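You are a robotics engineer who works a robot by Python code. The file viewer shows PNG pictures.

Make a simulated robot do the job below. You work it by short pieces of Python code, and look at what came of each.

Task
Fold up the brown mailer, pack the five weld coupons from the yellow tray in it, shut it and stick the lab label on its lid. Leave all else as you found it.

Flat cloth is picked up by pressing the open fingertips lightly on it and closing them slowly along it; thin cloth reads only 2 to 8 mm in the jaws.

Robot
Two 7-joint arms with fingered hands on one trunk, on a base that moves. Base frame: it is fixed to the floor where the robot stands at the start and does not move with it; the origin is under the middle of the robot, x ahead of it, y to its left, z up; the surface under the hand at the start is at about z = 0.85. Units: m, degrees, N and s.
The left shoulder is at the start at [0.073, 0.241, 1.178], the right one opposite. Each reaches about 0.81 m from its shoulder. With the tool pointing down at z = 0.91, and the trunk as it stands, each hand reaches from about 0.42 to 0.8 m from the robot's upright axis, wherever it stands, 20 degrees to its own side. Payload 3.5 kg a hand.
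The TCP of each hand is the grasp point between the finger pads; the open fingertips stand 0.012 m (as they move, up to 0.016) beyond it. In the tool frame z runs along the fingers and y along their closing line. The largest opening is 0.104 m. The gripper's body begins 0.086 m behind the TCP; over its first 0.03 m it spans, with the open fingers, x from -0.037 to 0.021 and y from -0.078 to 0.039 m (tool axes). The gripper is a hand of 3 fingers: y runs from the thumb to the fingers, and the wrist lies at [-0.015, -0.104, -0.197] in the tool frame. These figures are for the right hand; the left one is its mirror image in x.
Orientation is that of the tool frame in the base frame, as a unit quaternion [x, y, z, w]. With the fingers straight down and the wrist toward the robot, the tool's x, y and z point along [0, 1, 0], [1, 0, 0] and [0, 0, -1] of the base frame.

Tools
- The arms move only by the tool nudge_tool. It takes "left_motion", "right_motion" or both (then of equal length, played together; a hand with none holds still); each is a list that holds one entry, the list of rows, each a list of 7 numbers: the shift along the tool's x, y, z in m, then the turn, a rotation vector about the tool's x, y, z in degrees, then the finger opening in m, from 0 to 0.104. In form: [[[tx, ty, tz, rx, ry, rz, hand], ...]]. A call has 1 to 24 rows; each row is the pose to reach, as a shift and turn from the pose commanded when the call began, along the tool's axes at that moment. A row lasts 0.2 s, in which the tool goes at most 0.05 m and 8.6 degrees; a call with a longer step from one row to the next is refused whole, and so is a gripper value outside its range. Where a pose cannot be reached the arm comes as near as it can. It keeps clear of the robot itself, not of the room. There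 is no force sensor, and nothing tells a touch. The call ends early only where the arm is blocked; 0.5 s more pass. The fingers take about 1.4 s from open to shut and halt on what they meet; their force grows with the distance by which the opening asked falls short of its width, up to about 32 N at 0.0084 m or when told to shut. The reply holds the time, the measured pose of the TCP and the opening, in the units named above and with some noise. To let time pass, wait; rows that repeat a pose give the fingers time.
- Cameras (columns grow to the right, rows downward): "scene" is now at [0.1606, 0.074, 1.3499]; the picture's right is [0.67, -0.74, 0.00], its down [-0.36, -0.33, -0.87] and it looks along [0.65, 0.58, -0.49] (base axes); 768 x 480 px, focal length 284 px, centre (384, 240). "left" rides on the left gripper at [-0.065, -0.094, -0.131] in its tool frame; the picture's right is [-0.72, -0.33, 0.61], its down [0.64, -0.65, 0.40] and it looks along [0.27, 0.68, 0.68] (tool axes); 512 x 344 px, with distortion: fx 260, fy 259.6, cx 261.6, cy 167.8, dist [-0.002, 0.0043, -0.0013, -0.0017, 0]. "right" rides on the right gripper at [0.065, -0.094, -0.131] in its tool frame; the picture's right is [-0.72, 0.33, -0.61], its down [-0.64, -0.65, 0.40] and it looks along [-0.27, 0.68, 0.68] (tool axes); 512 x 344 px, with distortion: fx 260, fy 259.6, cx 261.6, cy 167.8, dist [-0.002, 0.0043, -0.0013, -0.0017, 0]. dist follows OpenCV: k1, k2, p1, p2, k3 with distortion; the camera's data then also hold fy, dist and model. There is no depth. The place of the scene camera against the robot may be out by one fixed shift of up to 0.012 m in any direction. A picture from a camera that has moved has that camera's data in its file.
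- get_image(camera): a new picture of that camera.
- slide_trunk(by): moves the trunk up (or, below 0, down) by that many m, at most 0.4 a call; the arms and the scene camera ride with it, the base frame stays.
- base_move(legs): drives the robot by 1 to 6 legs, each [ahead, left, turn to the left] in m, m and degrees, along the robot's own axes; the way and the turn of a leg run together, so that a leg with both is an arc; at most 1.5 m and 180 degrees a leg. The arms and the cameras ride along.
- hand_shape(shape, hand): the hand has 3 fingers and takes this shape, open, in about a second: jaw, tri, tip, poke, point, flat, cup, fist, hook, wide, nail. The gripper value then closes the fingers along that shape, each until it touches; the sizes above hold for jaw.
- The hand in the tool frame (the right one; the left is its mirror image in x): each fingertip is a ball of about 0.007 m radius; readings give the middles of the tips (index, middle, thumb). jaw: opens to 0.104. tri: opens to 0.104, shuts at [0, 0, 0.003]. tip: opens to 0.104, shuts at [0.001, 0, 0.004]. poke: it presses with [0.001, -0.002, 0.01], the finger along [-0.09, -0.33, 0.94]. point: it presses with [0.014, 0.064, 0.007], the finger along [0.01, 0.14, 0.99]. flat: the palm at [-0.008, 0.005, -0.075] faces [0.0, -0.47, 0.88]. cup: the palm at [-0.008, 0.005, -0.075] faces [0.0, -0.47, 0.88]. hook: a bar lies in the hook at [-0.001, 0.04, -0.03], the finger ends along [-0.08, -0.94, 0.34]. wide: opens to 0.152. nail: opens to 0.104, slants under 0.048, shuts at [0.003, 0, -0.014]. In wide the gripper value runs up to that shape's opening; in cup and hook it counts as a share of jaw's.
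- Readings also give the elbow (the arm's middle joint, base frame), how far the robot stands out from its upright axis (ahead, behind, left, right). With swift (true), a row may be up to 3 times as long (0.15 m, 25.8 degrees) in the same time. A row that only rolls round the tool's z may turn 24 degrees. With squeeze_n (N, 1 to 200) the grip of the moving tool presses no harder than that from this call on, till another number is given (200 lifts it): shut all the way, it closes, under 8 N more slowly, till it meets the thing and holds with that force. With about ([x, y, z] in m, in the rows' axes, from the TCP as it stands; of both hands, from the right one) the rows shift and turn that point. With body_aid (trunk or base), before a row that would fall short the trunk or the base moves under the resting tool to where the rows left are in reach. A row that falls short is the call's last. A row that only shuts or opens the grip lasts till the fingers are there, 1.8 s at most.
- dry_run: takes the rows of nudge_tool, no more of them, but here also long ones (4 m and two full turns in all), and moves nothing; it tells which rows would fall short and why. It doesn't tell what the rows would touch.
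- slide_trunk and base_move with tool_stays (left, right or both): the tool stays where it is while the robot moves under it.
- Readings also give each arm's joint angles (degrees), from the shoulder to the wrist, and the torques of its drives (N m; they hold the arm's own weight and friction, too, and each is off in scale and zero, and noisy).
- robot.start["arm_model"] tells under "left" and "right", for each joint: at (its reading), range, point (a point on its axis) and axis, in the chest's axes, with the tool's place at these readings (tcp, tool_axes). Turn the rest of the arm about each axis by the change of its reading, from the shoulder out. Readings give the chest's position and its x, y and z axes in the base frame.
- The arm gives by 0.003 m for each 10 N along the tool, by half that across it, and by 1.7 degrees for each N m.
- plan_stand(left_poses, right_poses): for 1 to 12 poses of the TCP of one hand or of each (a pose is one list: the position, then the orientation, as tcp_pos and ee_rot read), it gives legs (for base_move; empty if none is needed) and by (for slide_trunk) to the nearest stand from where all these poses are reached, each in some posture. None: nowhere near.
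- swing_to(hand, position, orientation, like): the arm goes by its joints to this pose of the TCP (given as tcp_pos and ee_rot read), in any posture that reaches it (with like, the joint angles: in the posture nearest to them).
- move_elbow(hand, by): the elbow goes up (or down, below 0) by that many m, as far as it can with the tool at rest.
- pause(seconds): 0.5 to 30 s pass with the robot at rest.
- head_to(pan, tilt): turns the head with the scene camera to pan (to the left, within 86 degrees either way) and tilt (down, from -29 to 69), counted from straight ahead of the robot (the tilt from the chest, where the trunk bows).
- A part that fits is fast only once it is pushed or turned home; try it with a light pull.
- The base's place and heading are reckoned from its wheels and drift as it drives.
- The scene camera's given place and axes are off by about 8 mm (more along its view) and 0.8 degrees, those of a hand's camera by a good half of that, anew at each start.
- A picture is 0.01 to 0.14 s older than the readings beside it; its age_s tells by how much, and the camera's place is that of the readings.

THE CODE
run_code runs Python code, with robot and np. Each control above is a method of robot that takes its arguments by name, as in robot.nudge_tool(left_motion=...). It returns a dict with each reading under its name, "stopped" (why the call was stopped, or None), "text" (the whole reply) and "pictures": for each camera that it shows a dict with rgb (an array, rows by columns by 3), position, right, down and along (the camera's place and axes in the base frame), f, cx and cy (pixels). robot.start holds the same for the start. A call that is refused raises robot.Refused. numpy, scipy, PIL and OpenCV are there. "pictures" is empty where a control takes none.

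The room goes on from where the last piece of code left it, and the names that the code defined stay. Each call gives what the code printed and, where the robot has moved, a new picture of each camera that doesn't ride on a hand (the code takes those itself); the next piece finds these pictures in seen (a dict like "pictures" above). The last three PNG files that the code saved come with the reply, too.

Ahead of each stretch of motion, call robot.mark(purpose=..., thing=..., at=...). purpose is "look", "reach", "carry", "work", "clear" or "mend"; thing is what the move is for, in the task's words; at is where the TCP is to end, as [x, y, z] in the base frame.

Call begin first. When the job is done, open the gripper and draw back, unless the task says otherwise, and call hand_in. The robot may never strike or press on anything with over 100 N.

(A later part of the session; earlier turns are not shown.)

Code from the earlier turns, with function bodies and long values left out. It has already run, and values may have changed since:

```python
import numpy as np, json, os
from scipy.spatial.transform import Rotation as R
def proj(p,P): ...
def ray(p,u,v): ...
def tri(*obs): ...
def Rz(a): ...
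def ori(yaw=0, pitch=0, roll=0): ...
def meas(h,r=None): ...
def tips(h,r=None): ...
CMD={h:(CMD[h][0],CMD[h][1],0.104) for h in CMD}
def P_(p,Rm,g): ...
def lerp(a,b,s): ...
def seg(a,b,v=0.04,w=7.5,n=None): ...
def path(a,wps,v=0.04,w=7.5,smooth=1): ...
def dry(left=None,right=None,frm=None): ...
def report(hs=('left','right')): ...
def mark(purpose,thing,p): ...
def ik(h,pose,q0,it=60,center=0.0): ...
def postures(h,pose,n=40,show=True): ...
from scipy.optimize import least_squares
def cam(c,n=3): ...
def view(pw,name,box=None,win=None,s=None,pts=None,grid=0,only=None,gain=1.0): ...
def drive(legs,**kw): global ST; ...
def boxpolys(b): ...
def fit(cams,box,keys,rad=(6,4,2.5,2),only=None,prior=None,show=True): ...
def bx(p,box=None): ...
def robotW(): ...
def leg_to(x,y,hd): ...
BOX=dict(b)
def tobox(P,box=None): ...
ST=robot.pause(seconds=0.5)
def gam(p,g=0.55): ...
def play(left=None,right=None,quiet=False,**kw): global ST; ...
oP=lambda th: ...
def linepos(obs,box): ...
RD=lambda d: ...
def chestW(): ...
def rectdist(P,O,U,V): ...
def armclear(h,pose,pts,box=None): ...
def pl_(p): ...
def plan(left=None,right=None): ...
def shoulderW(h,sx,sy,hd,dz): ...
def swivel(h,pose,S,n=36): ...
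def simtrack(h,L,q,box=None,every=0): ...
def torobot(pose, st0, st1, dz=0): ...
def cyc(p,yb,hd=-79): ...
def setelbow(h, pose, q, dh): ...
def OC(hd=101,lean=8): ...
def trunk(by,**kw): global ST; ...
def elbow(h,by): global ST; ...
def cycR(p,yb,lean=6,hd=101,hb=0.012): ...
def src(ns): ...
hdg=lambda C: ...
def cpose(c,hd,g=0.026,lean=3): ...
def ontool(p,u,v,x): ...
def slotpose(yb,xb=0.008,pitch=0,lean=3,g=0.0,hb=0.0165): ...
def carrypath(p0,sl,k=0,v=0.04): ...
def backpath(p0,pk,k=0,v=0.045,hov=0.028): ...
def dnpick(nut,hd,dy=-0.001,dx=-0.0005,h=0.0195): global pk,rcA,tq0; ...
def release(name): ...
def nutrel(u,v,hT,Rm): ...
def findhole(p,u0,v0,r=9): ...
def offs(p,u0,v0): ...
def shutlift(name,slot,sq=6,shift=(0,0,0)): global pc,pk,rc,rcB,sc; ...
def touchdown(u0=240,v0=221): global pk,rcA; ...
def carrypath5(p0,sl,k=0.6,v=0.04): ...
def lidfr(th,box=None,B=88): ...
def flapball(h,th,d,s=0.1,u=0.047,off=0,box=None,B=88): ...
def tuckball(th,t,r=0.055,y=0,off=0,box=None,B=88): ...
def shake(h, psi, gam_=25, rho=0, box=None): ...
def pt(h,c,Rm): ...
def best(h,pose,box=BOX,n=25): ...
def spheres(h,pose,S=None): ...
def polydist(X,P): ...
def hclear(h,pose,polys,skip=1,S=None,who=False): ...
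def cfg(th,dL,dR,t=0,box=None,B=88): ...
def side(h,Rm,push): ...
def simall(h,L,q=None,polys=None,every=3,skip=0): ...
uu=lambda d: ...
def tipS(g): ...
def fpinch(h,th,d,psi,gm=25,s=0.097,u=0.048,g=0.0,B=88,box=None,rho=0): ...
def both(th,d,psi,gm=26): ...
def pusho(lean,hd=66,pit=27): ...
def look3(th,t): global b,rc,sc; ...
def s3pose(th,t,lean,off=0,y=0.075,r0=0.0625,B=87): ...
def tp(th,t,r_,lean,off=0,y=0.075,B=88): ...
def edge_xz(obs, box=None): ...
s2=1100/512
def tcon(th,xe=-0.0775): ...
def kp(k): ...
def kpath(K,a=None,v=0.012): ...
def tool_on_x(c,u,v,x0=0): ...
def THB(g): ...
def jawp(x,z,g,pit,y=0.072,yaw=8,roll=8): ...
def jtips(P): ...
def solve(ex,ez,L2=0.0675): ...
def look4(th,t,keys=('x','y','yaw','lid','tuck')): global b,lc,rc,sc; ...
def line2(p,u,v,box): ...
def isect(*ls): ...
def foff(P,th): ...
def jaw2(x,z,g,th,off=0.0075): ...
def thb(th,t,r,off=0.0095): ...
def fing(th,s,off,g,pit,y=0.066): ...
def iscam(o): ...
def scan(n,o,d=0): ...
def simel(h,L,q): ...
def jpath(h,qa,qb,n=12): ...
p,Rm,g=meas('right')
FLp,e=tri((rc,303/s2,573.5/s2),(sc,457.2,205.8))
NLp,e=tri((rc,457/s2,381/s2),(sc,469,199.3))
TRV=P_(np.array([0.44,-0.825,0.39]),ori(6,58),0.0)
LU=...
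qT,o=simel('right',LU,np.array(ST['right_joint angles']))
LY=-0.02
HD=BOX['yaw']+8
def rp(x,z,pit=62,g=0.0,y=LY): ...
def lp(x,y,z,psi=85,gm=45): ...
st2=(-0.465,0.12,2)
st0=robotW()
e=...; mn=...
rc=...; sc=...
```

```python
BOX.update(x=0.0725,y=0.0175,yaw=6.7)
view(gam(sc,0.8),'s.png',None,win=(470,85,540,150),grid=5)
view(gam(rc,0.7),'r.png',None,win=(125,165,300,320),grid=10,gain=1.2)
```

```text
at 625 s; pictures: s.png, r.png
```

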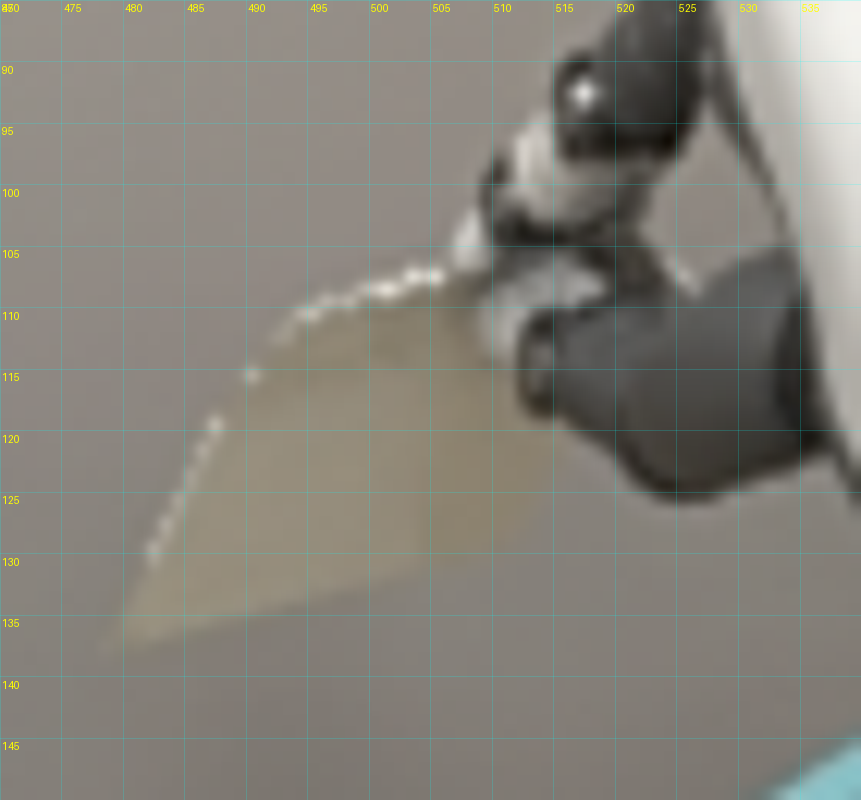

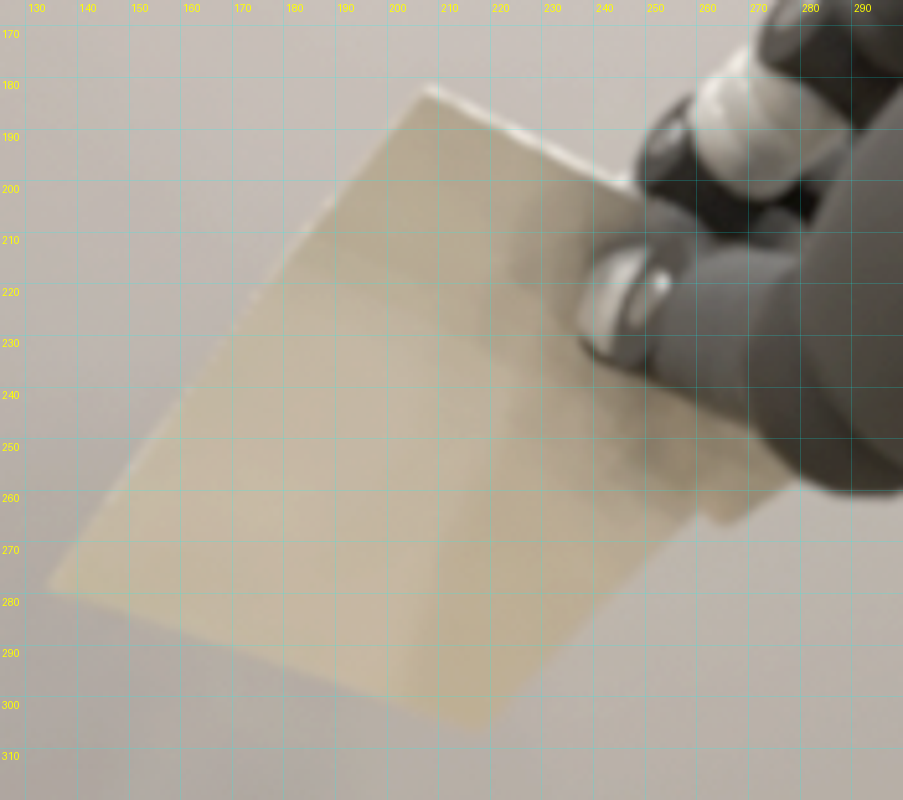

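```python
p,Rm,g=meas('right'); Q={}
for nm,a_,b_ in(('FL',(477.8,138.2),(134,278.5)),('FR',(510.5,130),(218,307.5)),('NL',(498.5,109),(208,182))):
    X,e=tri((sc,*a_),(rc,*b_)); Q[nm]=X; print(nm,np.round(X-p,4),e,'tool',np.round(Rm.T@(X-p),4))
print(np.linalg.norm(Q['FL']-Q['FR']),np.linalg.norm(Q['FL']-Q['NL'])); print('heading of tool z',np.degrees(np.arctan2(Rm[1,2],Rm[0,2])))
d=Q['FL']-Q['FR']; print('far edge normal heading',np.degrees(np.arctan2(-d[0],d[1])),'roll',np.degrees(np.arcsin(d[2]/np.linalg.norm(d))))
print('thumb in scene',proj(sc,tips('right')[2]))
```

```text
FL [ 0.0615  0.0258 -0.0953] [0.002, 0.002] tool [ 0.026  -0.048   0.1027]
FR [ 0.0509 -0.0422 -0.0755] [0.0012, 0.0012] tool [-0.042  -0.0368  0.0834]
NL [-0.0128  0.0389 -0.0013] [0.0024, 0.0024] tool [ 0.0389 -0.0079 -0.0102]
0.07157514417561171 0.12052966867165171
heading of tool z -0.1578786225449287
far edge normal heading -8.886902416086501 roll -16.073875202361496
thumb in scene [513.09118573 109.53157627]
at 625 s; pictures: none, as the robot has not moved
```

```python
HD=BOX['yaw']+9
c=CMD['right']; HV=rp(-0.014,0.185,72)
LR=path(c,[(np.array([0.14,-0.11,0.32]),ori(HD-8,63),0.0),(np.array([0.075,-0.02,0.23]),ori(HD,70),0.0),HV],0.035,8)
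LH=lp(0.05,0.075,0.15); LL=path(CMD['left'],[(np.array([0.10,0.2,0.21]),lerp(CMD['left'],LH,0.7)[1],LH[2]),LH],0.04,8)
n=max(len(LL),len(LR)); print(len(LL),len(LR))
simall('right',LR,every=0); simall('left',LL,every=0)
def hh(Pl,Pr,g=0):
    a,ra=spheres('left',Pl); b_,rb=spheres('right',Pr,np.vstack([tipS(g)[[0,1,2,3,4,5,10,11,12,13,14,15,16,17,18]],tipS(g)[[0,2,3,4]]+[-0.014,0,0,0]]))
    return round(float((np.linalg.norm(a[:,None]-b_[None],axis=2)-ra[:,None]-rb[None]).min()),4)
print('hands apart',hh(LH,HV),hh(lp(0.045,LY,0.082),rp(-0.042,0.107)),hh(lp(0.03,LY,0.082),rp(-0.042,0.107)),hh(lp(0.05,LY,0.082,95,40),rp(-0.042,0.107)))
r=dry(LL,LR)
if 'every row' in r['text']:
    mark('carry','lab label',HV[0]); play(LL,LR)
    sc=cam('scene',8); rc=cam('right',6); lc=cam('left',6)
    b=fit([sc,rc,lc],cfg(92,90,90,90,B=90),['x','y','yaw'],rad=(6,4,2.5,2))
    view(gam(rc,0.7),'r.png',b,only=['lid','F']); view(gam(lc,0.7),'l.png',b,only=['lid','F']); u,v=proj(sc,bx([0,0,0.09],b)).astype(int); view(gam(sc,0.8),'s.png',b,win=(u-80,v-60,u+80,v+60),only=['lid','F'],grid=10)
```

```text
8 11
right 11 {'cl': (9,), 'bd': np.float64(0.16), 'mg': 28, 'e': np.float64(0.0), 'dq': 6}
left 8 {'cl': (9,), 'bd': np.float64(0.402), 'mg': 30, 'e': np.float64(0.0001), 'dq': 7}
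hands apart 0.1014 0.0382 0.0278 0.0534
every row is in reach
left fingertips at the last pose, as now bent (base frame): [[0.232, 0.708, 1.001], [0.204, 0.741, 1.028], [0.213, 0.73, 1.034]]
right fingertips at the last pose, as now bent (base frame): [[0.22, 0.603, 1.034], [0.229, 0.591, 1.037], [0.219, 0.596, 1.027]]
left tcp [0.1135 0.0991 0.152 ] err mm [ 0.8 -2.2  1.3] rot [ 0.2 -0.1 -0. ] g 0.0 q [80.2, 19.1, -110.6, 82.5, 14.9, -31.4, 142.2]
   tips tool [[-0.0029, 0.0014, 0.003], [0.0088, -0.0043, -0.0468], [-0.0063, -0.0033, -0.041]] 
   tips W [[0.1157, 0.0953, 0.1519], [0.1013, 0.1366, 0.179], [0.1053, 0.1223, 0.1855]] tq [14.35, 0.29, 5.35, 0.27, -0.5, 0.07, -0.03] elb [-0.14  0.44  0.4 ]
right tcp [ 0.0627 -0.0041  0.1836] err mm [ 1.8 -0.1 -1.4] rot [-0.   0.1 -0.2] g 0.0002 q [-2.6, 5.2, -11.9, 95.8, -1.6, 19.6, 6.0]
   tips tool [[0.0061, -0.0011, 0.0026], [-0.0111, 0.006, 0.0036], [-0.0025, -0.0065, 0.0011]] 
   tips W [[0.0631, 0.0024, 0.1817], [0.0708, -0.0134, 0.1882], [0.0624, -0.0067, 0.1771]] tq [4.4, -0.26, -0.27, 7.91, 0.15, 1.07, 0.11] elb [-0.41 -0.14  0.18]
{'x': 0.071, 'y': 0.0174, 'yaw': 5.6} n [335, 0, 56] med 0.65
at 629 s; pictures: scene, r.png, l.png, s.png
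```

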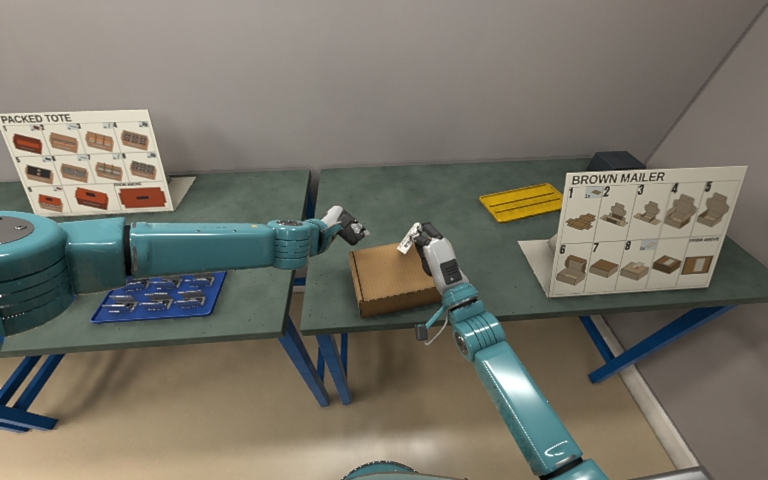

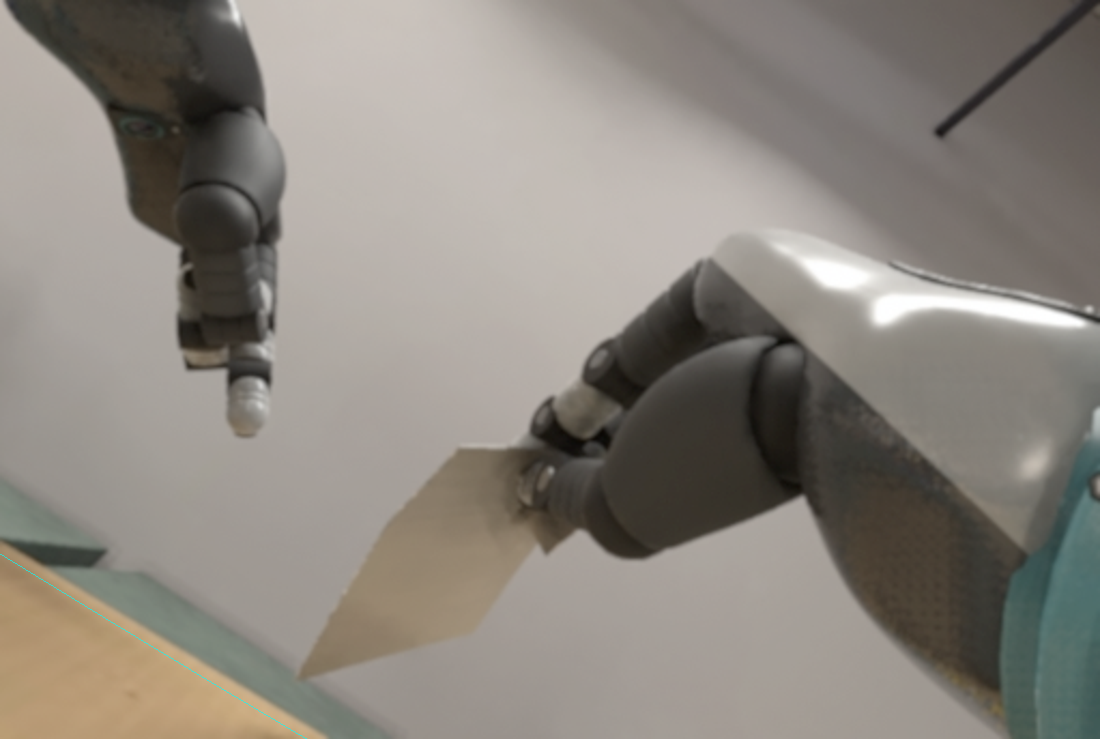

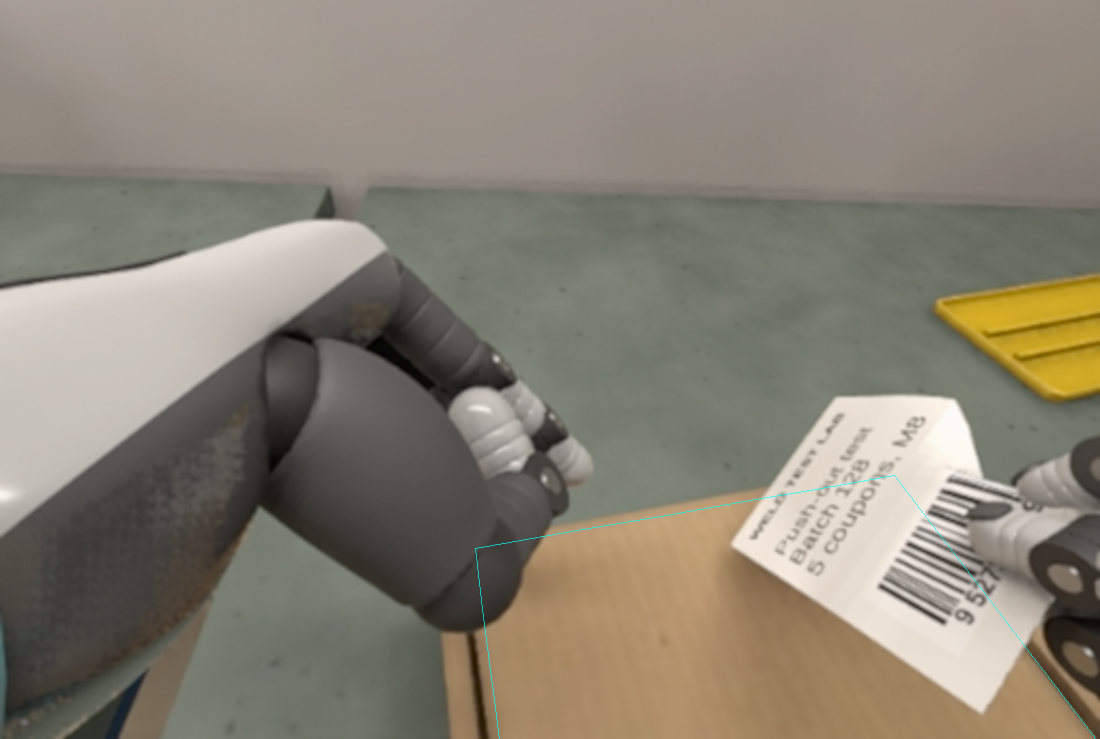

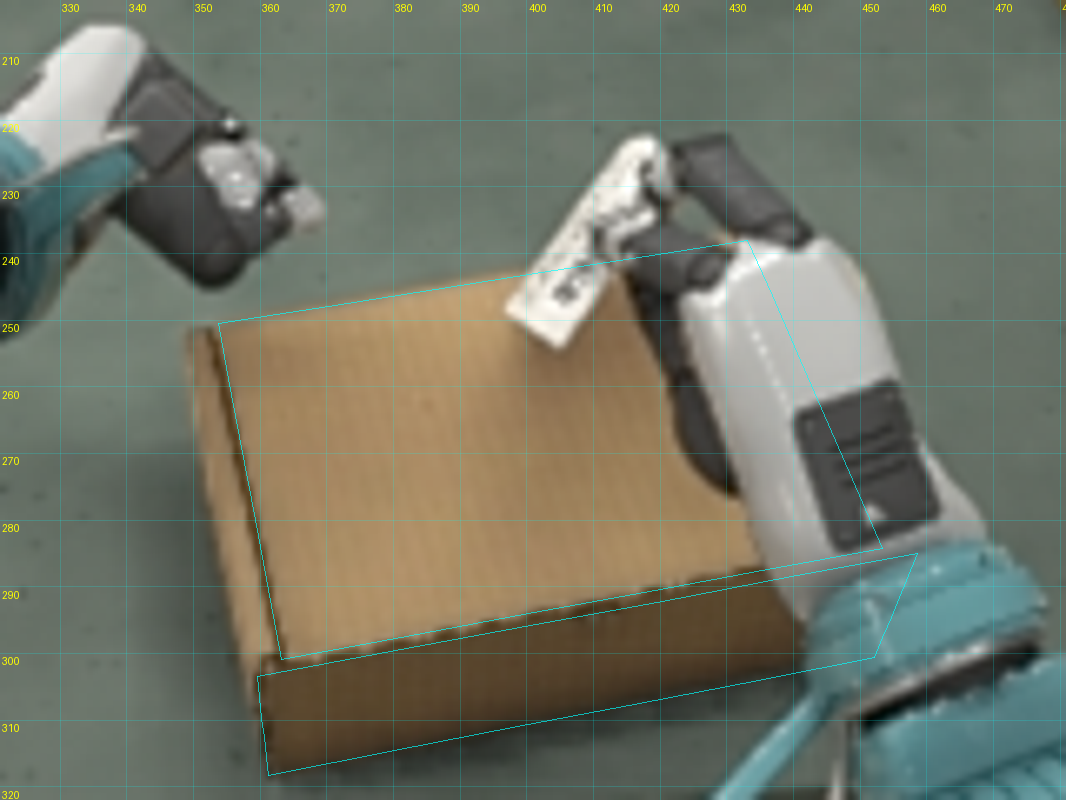

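```python
BOX.update(x=0.0735,y=0.0178,yaw=6.7)
p,Rm,g=meas('right'); Q={}
for nm,a_,b_ in(('FL',(732,546),(300,679)),('FR',(836,397),(472,631)),('NL',(983,714),(458,447))):
    X,e=tri((lc,*(np.array(a_)/s2)),(rc,*(np.array(b_)/s2))); Q[nm]=X; print(nm,'box',np.round(tobox(X),4),e,'tool',np.round(Rm.T@(X-p),4))
print(np.linalg.norm(Q['FL']-Q['FR']),np.linalg.norm(Q['FL']-Q['NL']),tobox(p))
print('left tip in rc',proj(rc,tips('left')[0])*s2,'right tips in lc',proj(lc,tips('right'))*s2)
for cs in([sc],[lc],[rc]): fit(cs,cfg(92,90,90,90,B=90),['x','y'],rad=(5,4,2.5,2))
view(gam(lc,0.9),'l.png',None,win=(325,170,512,344),grid=10); view(gam(rc,0.6),'r.png',None,win=(125,170,300,330),grid=10,pts=list(tips('right')))
```

```text
FL box [0.0434 0.0012 0.0927] [0.0023, 0.0023] tool [ 0.0127 -0.068   0.0846]
FR box [ 0.078  -0.0515  0.1328] [0.0008, 0.0008] tool [-0.0447 -0.0218  0.097 ]
NL box [-0.0376  0.0088  0.1669] [0.0009, 0.0009] tool [ 0.0327 -0.0219 -0.0134]
0.07475847886274306 0.11009505711645408 [-0.01328844 -0.02046981  0.1836    ]
left tip in rc [243.99900754 413.15982952] right tips in lc [[1017.07444822  544.87576941]
 [1068.08106478  495.87539415]
 [1040.36130492  554.38994943]]
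{'x': 0.0716, 'y': 0.0174} n [351] med 0.63
{'x': 0.0759, 'y': 0.0183} n [77] med 0.3
{'x': 0.0868, 'y': 0.0189} n [32] med 0.23
at 629 s; pictures: l.png, r.png
```

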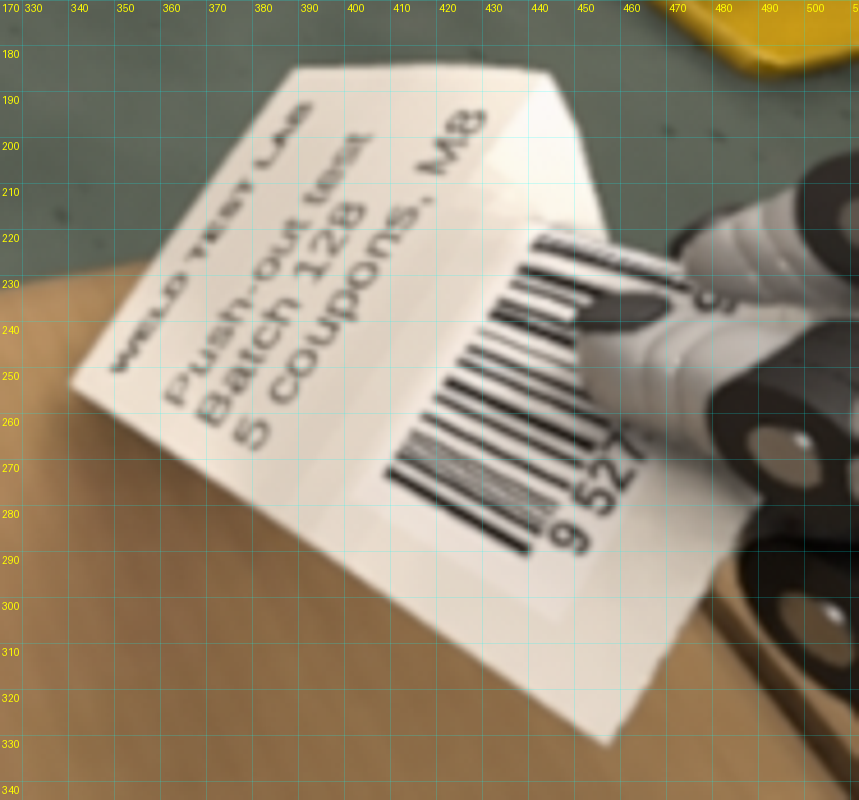

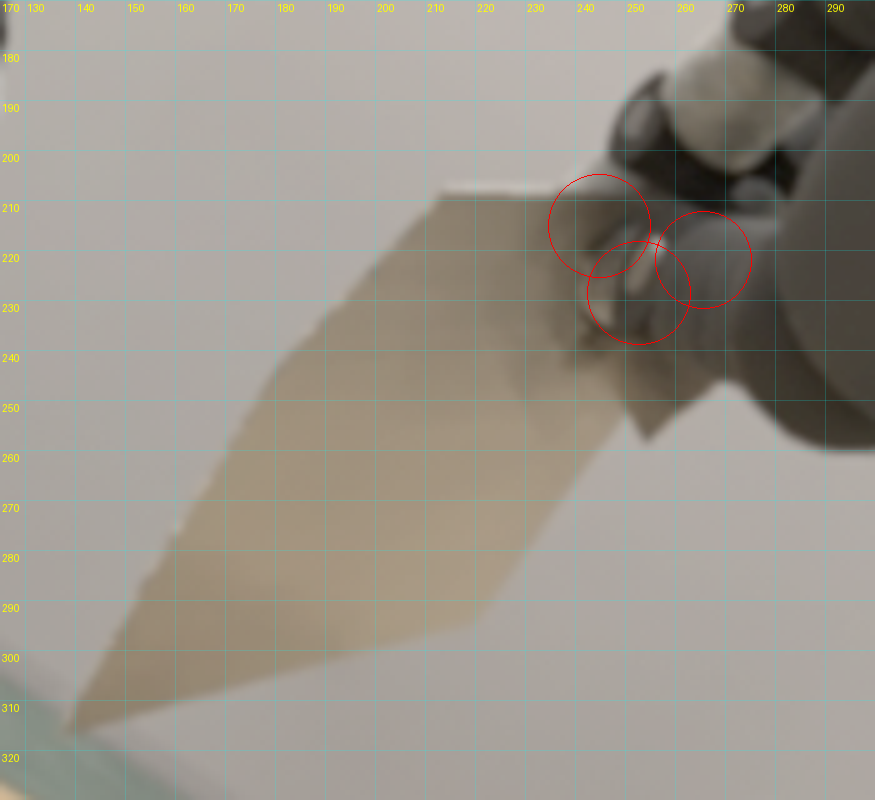

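```python
Tl={k:Rm.T@(v-p) for k,v in Q.items()}
def rori(hd,pit,rho): return ori(BOX['yaw']+hd,pit)@Rz(rho)
def res_(x):
    M=Rz(-BOX['yaw'])@rori(x[0],72,x[1]); e=M@(Tl['FL']-Tl['FR']); cline=M@((Tl['FL']+Tl['FR'])/2); nl=M@Tl['NL']
    return [e[2]/0.075,e[0]/0.075*0.7,cline[1]/0.09,(nl[2]-0.003)/0.04*0.5]
s=least_squares(res_,[0,30]); print(s.x,np.round(s.fun,3))
hd_,rho_=s.x; M=rori(hd_,72,rho_); Fc=M@((Tl['FL']+Tl['FR'])/2)
tgt=bx([0.061,LY,0.101]); HV2=P_(tgt-Fc,M,0.0)
for k in Tl: print(k,np.round(tobox(HV2[0]+M@Tl[k]),4))
print('tcp',np.round(tobox(HV2[0]),4))
LR=seg(CMD['right'],HV2,0.01,7.5); simall('right',LR,every=2)
print(np.round([min(tobox(P[0]+P[1]@Tl[k])[2] for k in Tl) for P in LR],3)); r=dry(right=LR)
```

```text
[-10.07437801  35.04169452] [-0.011 -0.002 -0.001  0.024]
FL [0.0609 0.0174 0.1006]
FR [ 0.0611 -0.0574  0.1014]
NL [-0.0176  0.021   0.1777]
tcp [-0.0122 -0.0199  0.1728]
    0 [ 0.061 -0.004  0.183] [-4 -2 -9 95 -1 21  4] elb [-0.43 -0.1   0.18] 0.287 (9,)
    2 [ 0.062 -0.004  0.179] [ -5 -16  -3  92   1  25  -1] elb [-0.43 -0.03  0.19] 0.296 (9,)
    4 [ 0.063 -0.003  0.175] [ -4 -23  -3  88  22  32 -18] elb [-0.43 -0.    0.2 ] 0.298 (9,)
    5 [ 0.064 -0.003  0.173] [ -3 -23  -7  86  36  38 -28] elb [-0.42  0.    0.2 ] 0.298 (9,)
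right 6 {'cl': (9,), 'bd': np.float64(0.287), 'mg': 0, 'e': np.float64(0.0004), 'dq': 19}
[0.094 0.095 0.096 0.097 0.099 0.101]
every row is in reach
right fingertips at the last pose, as now bent (base frame): [[0.224, 0.604, 1.024], [0.229, 0.588, 1.019], [0.221, 0.599, 1.016]]
at 629 s; pictures: scene
```

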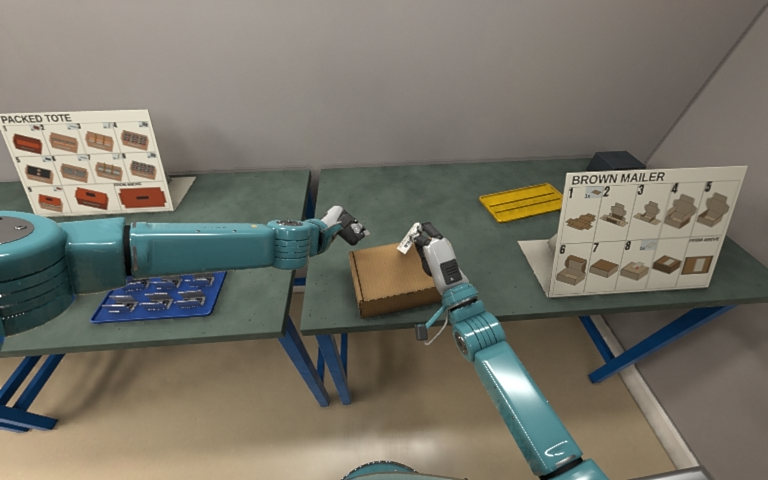

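```python
def rp2(x,z,pit,g=0.0,y=LY): return P_(bx([x,y,z]),rori(hd_,pit,rho_),g)
full=LR+[rp2(-0.012,0.148,72),rp2(-0.028,0.13,69),rp2(-0.04,0.108,64),rp2(-0.07,0.11,64),rp2(-0.10,0.13,60)]
r=dry(right=full)
for P in (HV2,full[-3],full[-1]): print(np.round(P[0]+P[1]@[-0.015,-0.104,-0.197],3)); postures('right',P,n=25)
```

```text
every row is in reach
right fingertips at the last pose, as now bent (base frame): [[0.148, 0.562, 0.98], [0.152, 0.545, 0.975], [0.143, 0.556, 0.973]]
[-0.149  0.057  0.144]
   [   2   -6  -26   86 -113  -53  136] [-0.39 -0.07  0.18]
   [ 22  15 -61  86 -80 -83 132] [-0.31 -0.17  0.2 ]
   [  7   2 -37  86  79  63 -48] [-0.37 -0.11  0.18]
   [ -3 -22  -8  86  37  39 -29] [-0.42 -0.    0.2 ]
[-0.179  0.053  0.11 ]
   [  -2   -7  -25   83 -112  -52  136] [-0.42 -0.07  0.18]
   [ 17  14 -61  83 -78 -82 134] [-0.33 -0.17  0.19]
   [ 10  10 -51  83  94  74 -48] [-0.36 -0.15  0.18]
   [ -7 -23  -6  83  38  38 -28] [-0.44 -0.    0.2 ]
[-0.238  0.046  0.147]
   [ -15   -6  -26  102 -108  -49  125] [-0.49 -0.08  0.19]
   [ 10  20 -63 102 -76 -88 123] [-0.37 -0.2   0.19]
   [  3  16 -54 102  98  80 -58] [-0.4  -0.18  0.18]
   [-14  -4 -28 102  75  51 -56] [-0.48 -0.09  0.18]
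   [-21 -23 -11 102  47  32 -41] [-0.51  0.    0.22]
at 629 s; pictures: scene
```

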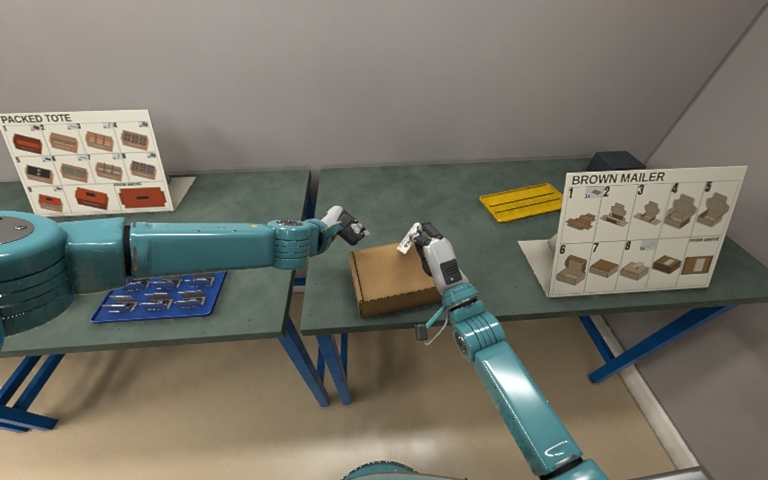

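```python
mark('carry','lab label',HV2[0]); play(right=LR)
sc=cam('scene',6); rc=cam('right',6); lc=cam('left',6)
view(gam(lc,0.9),'l.png',None,win=(300,160,512,344),grid=10); view(gam(rc,0.6),'r.png',None,win=(100,150,320,344),grid=10,pts=list(tips('right')))
u,v=proj(sc,bx([0,0,0.09])).astype(int); view(gam(sc,0.8),'s.png',cfg(92,90,90,90,B=90),win=(u-70,v-55,u+70,v+55),only=['lid'],grid=10)
```

```text
right tcp [ 0.0655 -0.0033  0.1714] err mm [ 1.8  0.1 -1.4] rot [-0.   0.1 -0.1] g 0.0002 q [19.4, 13.0, -57.3, 85.7, 97.1, 80.6, -48.1]
   tips tool [[0.0052, -0.0073, 0.0005], [-0.0122, 0.0044, 0.0042], [-0.0044, 0.0002, -0.0007]] 
   tips W [[0.0656, 0.0052, 0.1684], [0.0677, -0.0159, 0.1669], [0.0639, -0.0069, 0.1694]] tq [5.72, -1.18, 1.86, 6.59, -0.69, 0.18, 0.04] elb [-0.32 -0.16  0.2 ]
at 632 s; pictures: scene, l.png, r.png, s.png
```

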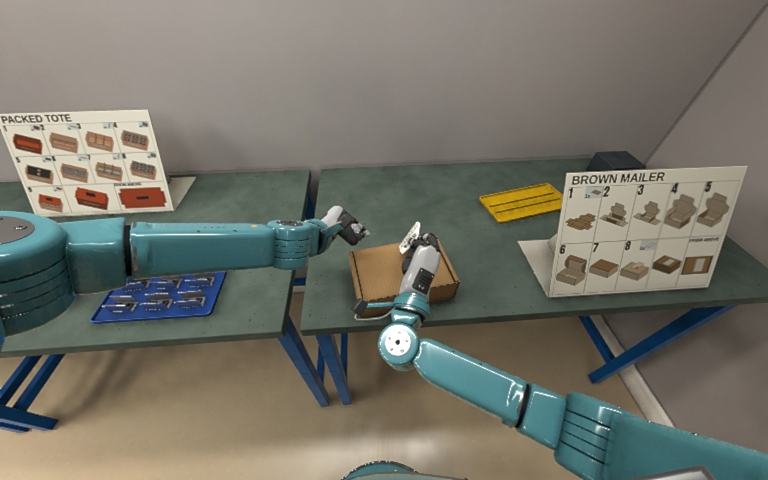

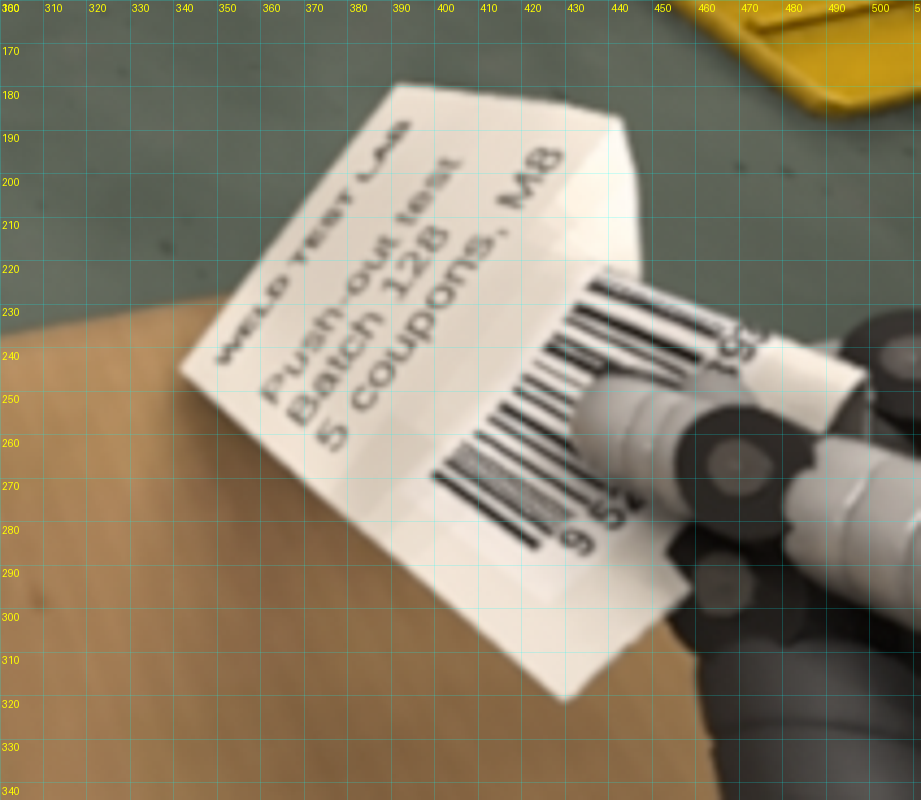

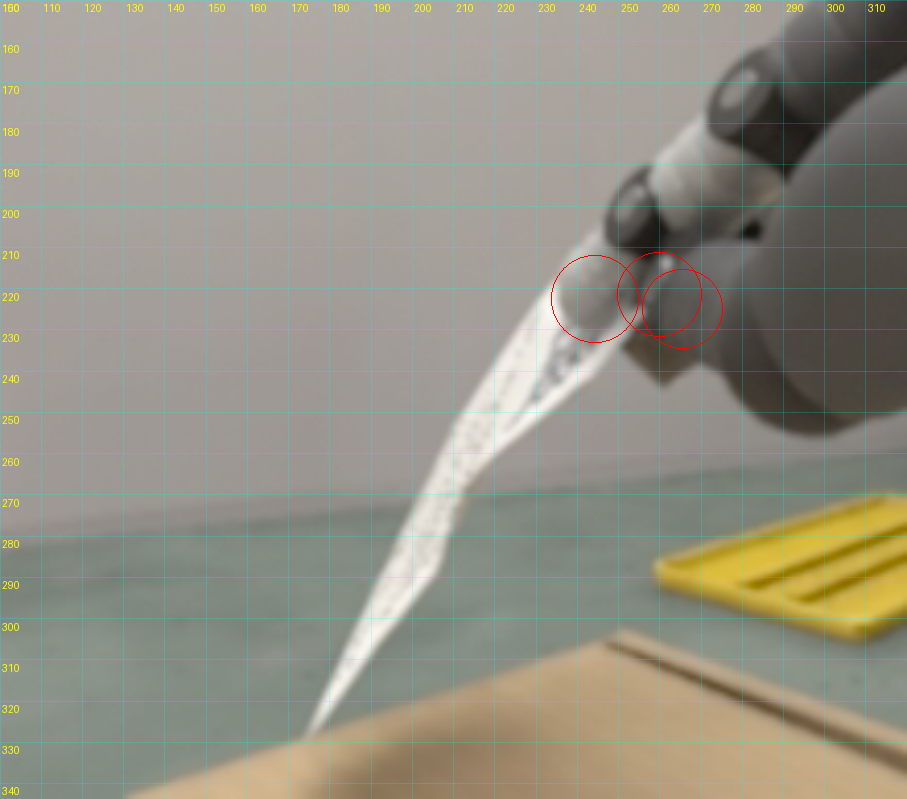

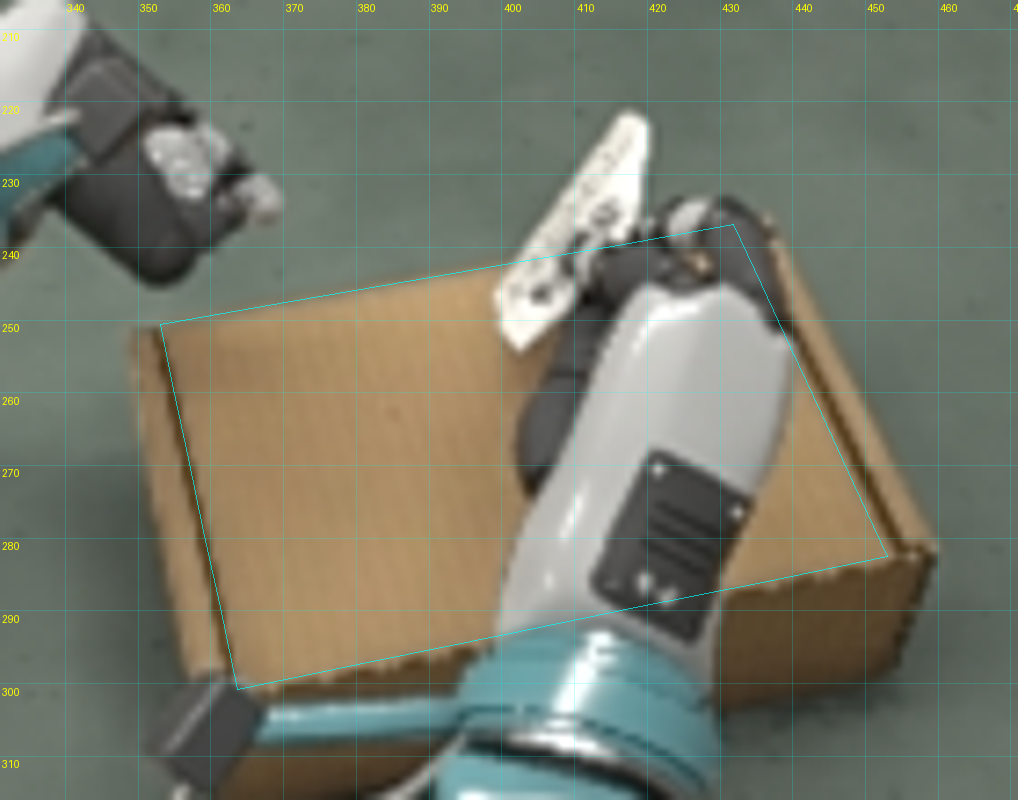

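```python
p,Rm,g=meas('right'); Q={}
for nm,a_,b_ in(('FL',(341,245),(174,330)),('NL',(430,321.8),(244,241.5))):
    X,e=tri((lc,*a_),(rc,*b_)); Q[nm]=X; print(nm,'box',np.round(tobox(X),4),e,'tool',np.round(Rm.T@(X-p),4))
print('NL by scene',*[np.round(v,4) for v in (tobox(tri((lc,430,321.8),(sc,402.5,254.3))[0]),tri((lc,430,321.8),(sc,402.5,254.3))[1])])
for cand in((206,289),(209,253),(200,272)):
    X,e=tri((lc,391.3,179.3),(rc,*cand)); print('FR?',cand,np.round(tobox(X),4),e,np.linalg.norm(X-Q['FL']))
for cand in((206,289),(209,253),(233,219)):
    X,e=tri((lc,443,187.5),(rc,*cand)); print('MR?',cand,np.round(tobox(X),4),e)
X,e=tri((lc,443,187.5),(sc,417.7,221.5)); print('MR by scene',np.round(tobox(X),4),e)
o,d=ray(lc,391.3,179.3)
for k in np.arange(0.24,0.33,0.01):
    X=o+k*d; print(round(k,2),np.round(tobox(X),3),round(np.linalg.norm(X-Q['FL']),3),np.round(proj(rc,X)),np.round(proj(sc,X)))
print(tobox(p))
```

```text
FL box [ 0.0541 -0.0068  0.0854] [0.0017, 0.0017] tool [-0.0161 -0.0654  0.0848]
NL box [-0.0309  0.0117  0.1592] [0.0017, 0.0017] tool [ 0.0113 -0.0318 -0.0207]
NL by scene [-0.0291  0.0091  0.1536] [0. 0.]
FR? (206, 289) [ 0.122  -0.097   0.0876] [0.0067, 0.0067] 0.11296049746449013
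FR? (209, 253) [ 0.0835 -0.0579  0.1329] [0.0007, 0.0007] 0.0757334559493019
FR? (200, 272) [ 0.1003 -0.0698  0.1136] [0.0064, 0.0064] 0.08304985783061225
MR? (206, 289) [ 0.0683 -0.0717  0.1209] [0.0278, 0.0278]
MR? (209, 253) [ 0.0541 -0.0533  0.148 ] [0.0176, 0.0176]
MR? (233, 219) [ 0.0395 -0.049   0.1693] [0.0017, 0.0017]
MR by scene [ 0.0355 -0.0433  0.1764] [0.0013, 0.0013]
0.24 [ 0.07  -0.04   0.149] 0.074 [203. 238.] [411. 221.]
0.25 [ 0.075 -0.046  0.143] 0.073 [205. 244.] [413. 221.]
0.26 [ 0.08  -0.052  0.137] 0.074 [206. 249.] [414. 221.]
0.27 [ 0.085 -0.059  0.131] 0.076 [208. 255.] [416. 221.]
0.28 [ 0.09  -0.065  0.126] 0.079 [209. 259.] [417. 221.]
0.29 [ 0.095 -0.071  0.12 ] 0.084 [211. 264.] [419. 221.]
0.3 [ 0.1   -0.078  0.114] 0.089 [212. 268.] [421. 221.]
0.31 [ 0.105 -0.084  0.108] 0.095 [214. 272.] [422. 221.]
0.32 [ 0.11  -0.09   0.102] 0.102 [215. 276.] [423. 221.]
0.33 [ 0.115 -0.097  0.096] 0.109 [216. 280.] [425. 221.]
[-0.01040586 -0.01999999  0.1714    ]
at 632 s; pictures: none, as the robot has not moved
```

```python
r=robot.get_image(camera='left'); print({k:r[k] for k in r if k in('clock','right_fingertips','right_gripper_width')})
lc2=cam('left',4); view(gam(lc2,0.9),'l.png',None,win=(300,160,512,344),grid=10)
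Q['FR']=bx([0.0835,-0.0579,0.1329]); Tl={k:Rm.T@(v-p) for k,v in Q.items()}
ax=(Q['FL']-Q['NL']); ax/=np.linalg.norm(ax)
for a in(20,30,40,50):
    M=R.from_rotvec(np.radians(a)*ax).as_matrix()@Rm
    e=Rz(-BOX['yaw'])@M@(Tl['FL']); M=Rz(np.degrees(np.arctan2(0.039,0.07)-np.arctan2(e[1],e[0]))*0.6)@M
    pos=bx([0.061,0.018,0.10])-M@Tl['FL']; P=P_(pos,M,0.0)
    print(a,'tcp',np.round(tobox(pos),3),{k:np.round(tobox(pos+M@Tl[k]),3).tolist() for k in Tl},'wrist',np.round(pos+M@[-0.015,-0.104,-0.197],2),'cam',np.round(pos+M@[0.065,-0.094,-0.131],2))
    L=seg(CMD['right'],P,0.02,7.5)+seg(P,P_(bx([-0.038,-0.021,0.10]),M,0.0),0.02)+[P_(bx([-0.08,-0.021,0.11]),M,0.0)]
    q,o=simel('right',L,np.array(ST['right_joint angles'])); print('   ',o,hh(CMD['left'],P),hh(lp(0.045,LY,0.082),L[-2])); r=dry(right=L)
```

```text
{}
20 tcp [-0.008 -0.012  0.178] {'FL': [0.061, 0.018, 0.1], 'NL': [-0.026, 0.023, 0.174], 'FR': [0.085, -0.046, 0.133]} wrist [-0.14  0.09  0.17] cam [-0.05  0.12  0.21]
    {'ely': np.float64(-0.151), 'bd': np.float64(0.291), 'e': np.float64(0.0), 'q4': (73, 86), 'el_end': array([-0.37, -0.15,  0.18]), 'q': array([ 10,  11, -57,  83,  95,  88, -30])} 0.046 0.029
every row is in reach
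right fingertips at the last pose, as now bent (base frame): [[0.161, 0.572, 0.959], [0.169, 0.554, 0.952], [0.163, 0.56, 0.957]]
30 tcp [-0.012 -0.014  0.173] {'FL': [0.061, 0.018, 0.1], 'NL': [-0.026, 0.024, 0.174], 'FR': [0.077, -0.052, 0.125]} wrist [-0.13  0.11  0.18] cam [-0.04  0.13  0.22]
    {'ely': np.float64(-0.147), 'bd': np.float64(0.291), 'e': np.float64(0.0), 'q4': (71, 85), 'el_end': array([-0.36, -0.12,  0.18]), 'q': array([ 10,   5, -54,  82,  98,  92, -28])} 0.0295 0.0056
every row is in reach
right fingertips at the last pose, as now bent (base frame): [[0.161, 0.573, 0.96], [0.167, 0.554, 0.951], [0.162, 0.561, 0.957]]
40 tcp [-0.016 -0.015  0.168] {'FL': [0.061, 0.018, 0.1], 'NL': [-0.026, 0.023, 0.174], 'FR': [0.069, -0.056, 0.115]} wrist [-0.13  0.12  0.19] cam [-0.03  0.13  0.24]
    {'ely': np.float64(-0.144), 'bd': np.float64(0.291), 'e': np.float64(0.0), 'q4': (70, 85), 'el_end': array([-0.36, -0.1 ,  0.18]), 'q': array([ 10,   1, -51,  81, 100,  94, -25])} 0.013 -0.0173
every row is in reach
right fingertips at the last pose, as now bent (base frame): [[0.162, 0.573, 0.961], [0.166, 0.555, 0.949], [0.162, 0.561, 0.956]]
50 tcp [-0.02  -0.016  0.163] {'FL': [0.061, 0.018, 0.1], 'NL': [-0.026, 0.022, 0.174], 'FR': [0.061, -0.058, 0.105]} wrist [-0.12  0.14  0.2 ] cam [-0.02  0.13  0.25]
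    {'ely': np.float64(-0.143), 'bd': np.float64(0.291), 'e': np.float64(0.0), 'q4': (70, 84), 'el_end': array([-0.36, -0.08,  0.18]), 'q': array([ 10,  -3, -47,  81, 103,  97, -23])} -0.0034 -0.0386
every row is in reach
right fingertips at the last pose, as now bent (base frame): [[0.163, 0.572, 0.962], [0.164, 0.556, 0.948], [0.162, 0.562, 0.956]]
at 632 s; pictures: scene, l.png
```

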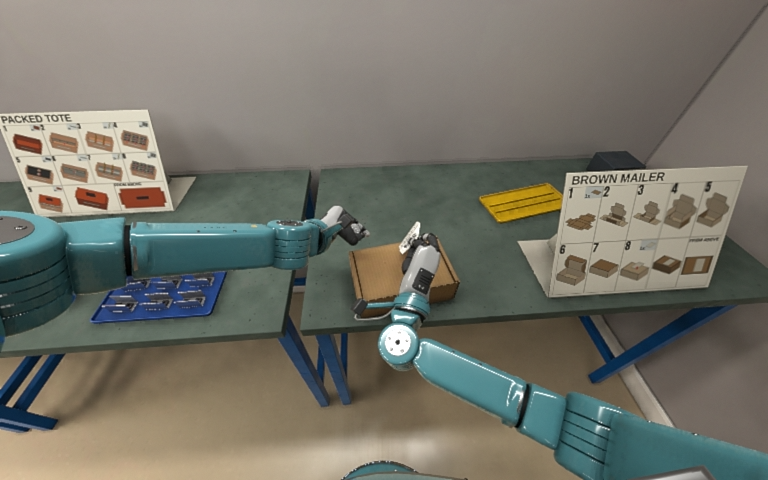

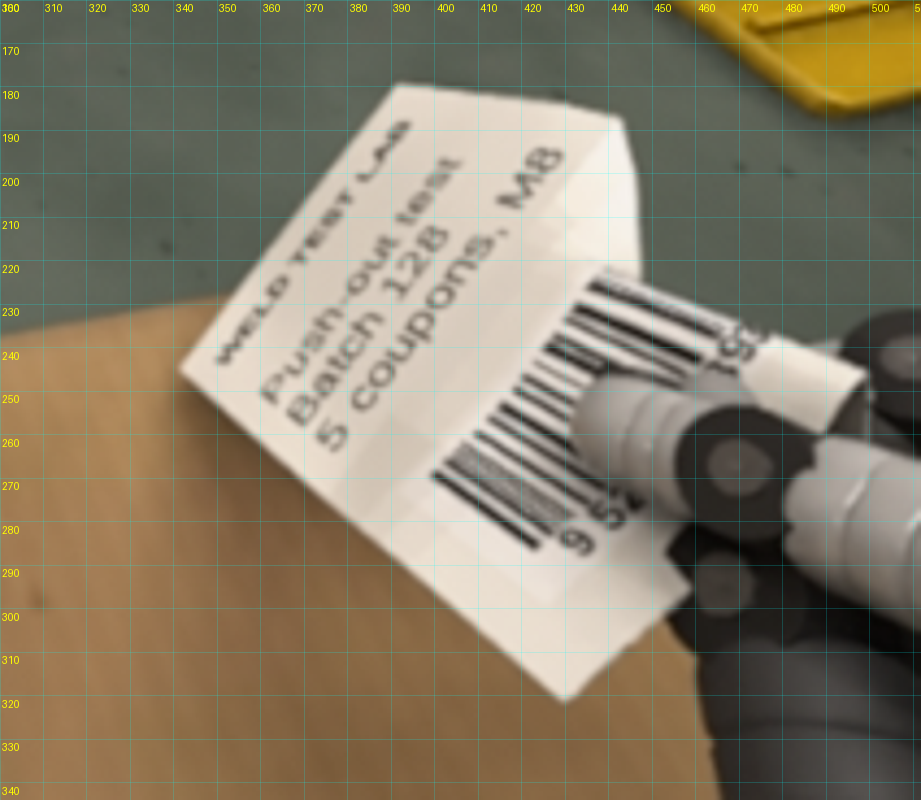

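```python
a=26; M=R.from_rotvec(np.radians(a)*ax).as_matrix()@Rm
e=Rz(-BOX['yaw'])@M@(Tl['FL']); M=Rz(np.degrees(np.arctan2(0.039,0.07)-np.arctan2(e[1],e[0]))*0.6)@M
FLt=np.array([0.062,0.018,0.0755]); P1_=P_(bx(FLt+[0.002,0,0.022])-M@Tl['FL'],M,0.0); P2_=P_(bx(FLt+[0.002,0,0])-M@Tl['FL'],M,0.0)
v0=tobox(P2_[0])-FLt; v1=np.array([-0.038,-0.021,0.104])-FLt; print(np.round(v0,4),np.linalg.norm(v0),np.linalg.norm(v1))
byax=Rz(BOX['yaw'])@[0,1,0]; arc=[]
for s in(0.2,0.4,0.6,0.8,1.0):
    v=v0+(v1-v0)*s; v*=(np.linalg.norm(v0)*(1-s)+np.linalg.norm(v1)*s)/np.linalg.norm(v)
    arc.append(P_(bx(FLt+v),R.from_rotvec(np.radians(-6*s)*byax).as_matrix()@M,0.0))
LR=seg(CMD['right'],P1_,0.01,7.5)+seg(P1_,P2_,0.011)+arc
JS=lambda g:np.vstack([tipS(g)[[0,1,2,3,4,5,10,11,12,13,14,15,16,17,18]],tipS(g)[[0,2,3,4]]+[-0.017,0,0,0]])
pol=boxpolys(cfg(91,90,90,90,B=90))
print('box clear',hclear('right',arc[-1],pol,0,JS(0),True),hclear('right',arc[-1],pol,0,JS(0.02),True))
LH2=lp(0.05,0.05,0.135,97,48); LL=seg(CMD['left'],LH2,n=len(LR)-3); LPR=lp(0.047,-0.015,0.0825,97,48)
print('hands',[hh(l,r_) for l,r_ in zip(LL+[LH2]*3,LR)],hh(LPR,arc[-1]))
simall('left',LL+seg(LH2,LPR),every=0); print(simel('right',LR,np.array(ST['right_joint angles']))[1]); r=dry(LL,LR); r2=dry(left=[LH2,LPR])
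```

```text
[-0.0697 -0.031   0.075 ] 0.10698259716435299 0.11105516647144338
box clear (0.0058, 'F', 7) (0.0043, 'F', 7)
hands [0.0666, 0.0508, 0.0354, 0.0436, 0.052, 0.0646, 0.077, 0.0837, 0.0903, 0.0966] 0.051
left 10 {'cl': (9,), 'bd': np.float64(0.319), 'mg': 19, 'e': np.float64(0.0001), 'dq': 10}
{'ely': np.float64(-0.145), 'bd': np.float64(0.293), 'e': np.float64(0.0), 'q4': (66, 85), 'el_end': array([-0.33, -0.11,  0.19]), 'q': array([ 17,   3, -55,  66,  95,  89, -17])}
every row is in reach
left fingertips at the last pose, as now bent (base frame): [[0.245, 0.687, 0.985], [0.225, 0.724, 1.015], [0.231, 0.71, 1.02]]
right fingertips at the last pose, as now bent (base frame): [[0.198, 0.593, 0.954], [0.206, 0.575, 0.945], [0.2, 0.581, 0.951]]
every row is in reach
left fingertips at the last pose, as now bent (base frame): [[0.273, 0.629, 0.932], [0.253, 0.665, 0.962], [0.259, 0.652, 0.968]]
at 632 s; pictures: scene
```

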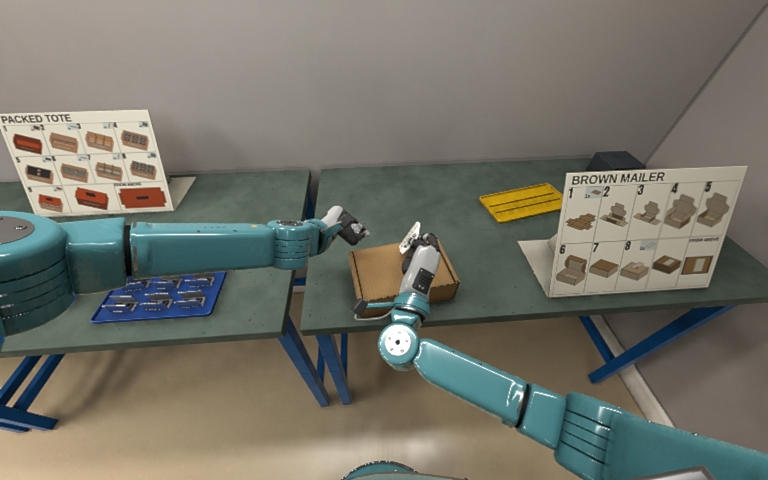

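```python
LR1=seg(CMD['right'],P1_,n=4); LL1=seg(CMD['left'],LH2,n=6)[:4]
mark('carry','lab label',P1_[0]); play(LL1,LR1)
sc=cam('scene',6); rc=cam('right',6); lc=cam('left',6)
view(gam(lc,0.9),'l.png',None,win=(250,130,512,344),grid=10); view(gam(rc,0.6),'r.png',None,win=(120,150,360,344),grid=10,pts=list(tips('right')))
u,v=proj(sc,bx([0,0,0.09])).astype(int); view(gam(sc,0.8),'s.png',cfg(92,90,90,90,B=90),win=(u-70,v-55,u+70,v+55),only=['lid'],grid=10)
p,Rm,g=meas('right')
for k in Tl: X=p+Rm@Tl[k]; print(k,np.round(tobox(X),3),np.round(proj(lc,X)),np.round(proj(rc,X)),np.round(proj(sc,X)))
```

```text
left tcp [0.1159 0.0829 0.1406] err mm [ 0.1 -2.1 -0.2] rot [0.1 0.  0.1] g 0.0 q [82.6, 14.8, -115.7, 74.7, 20.6, -20.6, 136.5]
   tips tool [[-0.0029, 0.0014, 0.003], [0.0088, -0.0043, -0.0468], [-0.0063, -0.0033, -0.041]] 
   tips W [[0.1176, 0.0788, 0.1404], [0.1091, 0.1208, 0.1689], [0.1111, 0.1059, 0.1749]] tq [14.89, 0.3, 5.18, -0.01, -0.38, 0.05, 0.06] elb [-0.14  0.42  0.42]
right tcp [0.0687 0.005  0.1714] err mm [ 1.2  1.1 -1.1] rot [-0.1 -0.1 -0.3] g 0.0002 q [19.6, 3.3, -51.7, 82.1, 101.7, 86.7, -38.4]
   tips tool [[0.0044, -0.0075, 0.0006], [-0.0122, 0.0044, 0.0042], [-0.0044, 0.0002, -0.0007]] 
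   tips W [[0.0699, 0.0136, 0.1706], [0.0692, -0.0056, 0.1628], [0.0666, 0.0026, 0.1683]] tq [6.45, -3.0, 1.06, 5.96, -0.82, 0.09, 0.11] elb [-0.31 -0.11  0.2 ]
FL [0.066 0.018 0.096] [298. 223.] [172. 329.] [387. 241.]
NL [-0.021  0.025  0.17 ] [401. 283.] [241. 240.] [395. 248.]
FR [ 0.084 -0.049  0.125] [358. 168.] [209. 252.] [412. 224.]
at 634 s; pictures: scene, l.png, r.png, s.png
```

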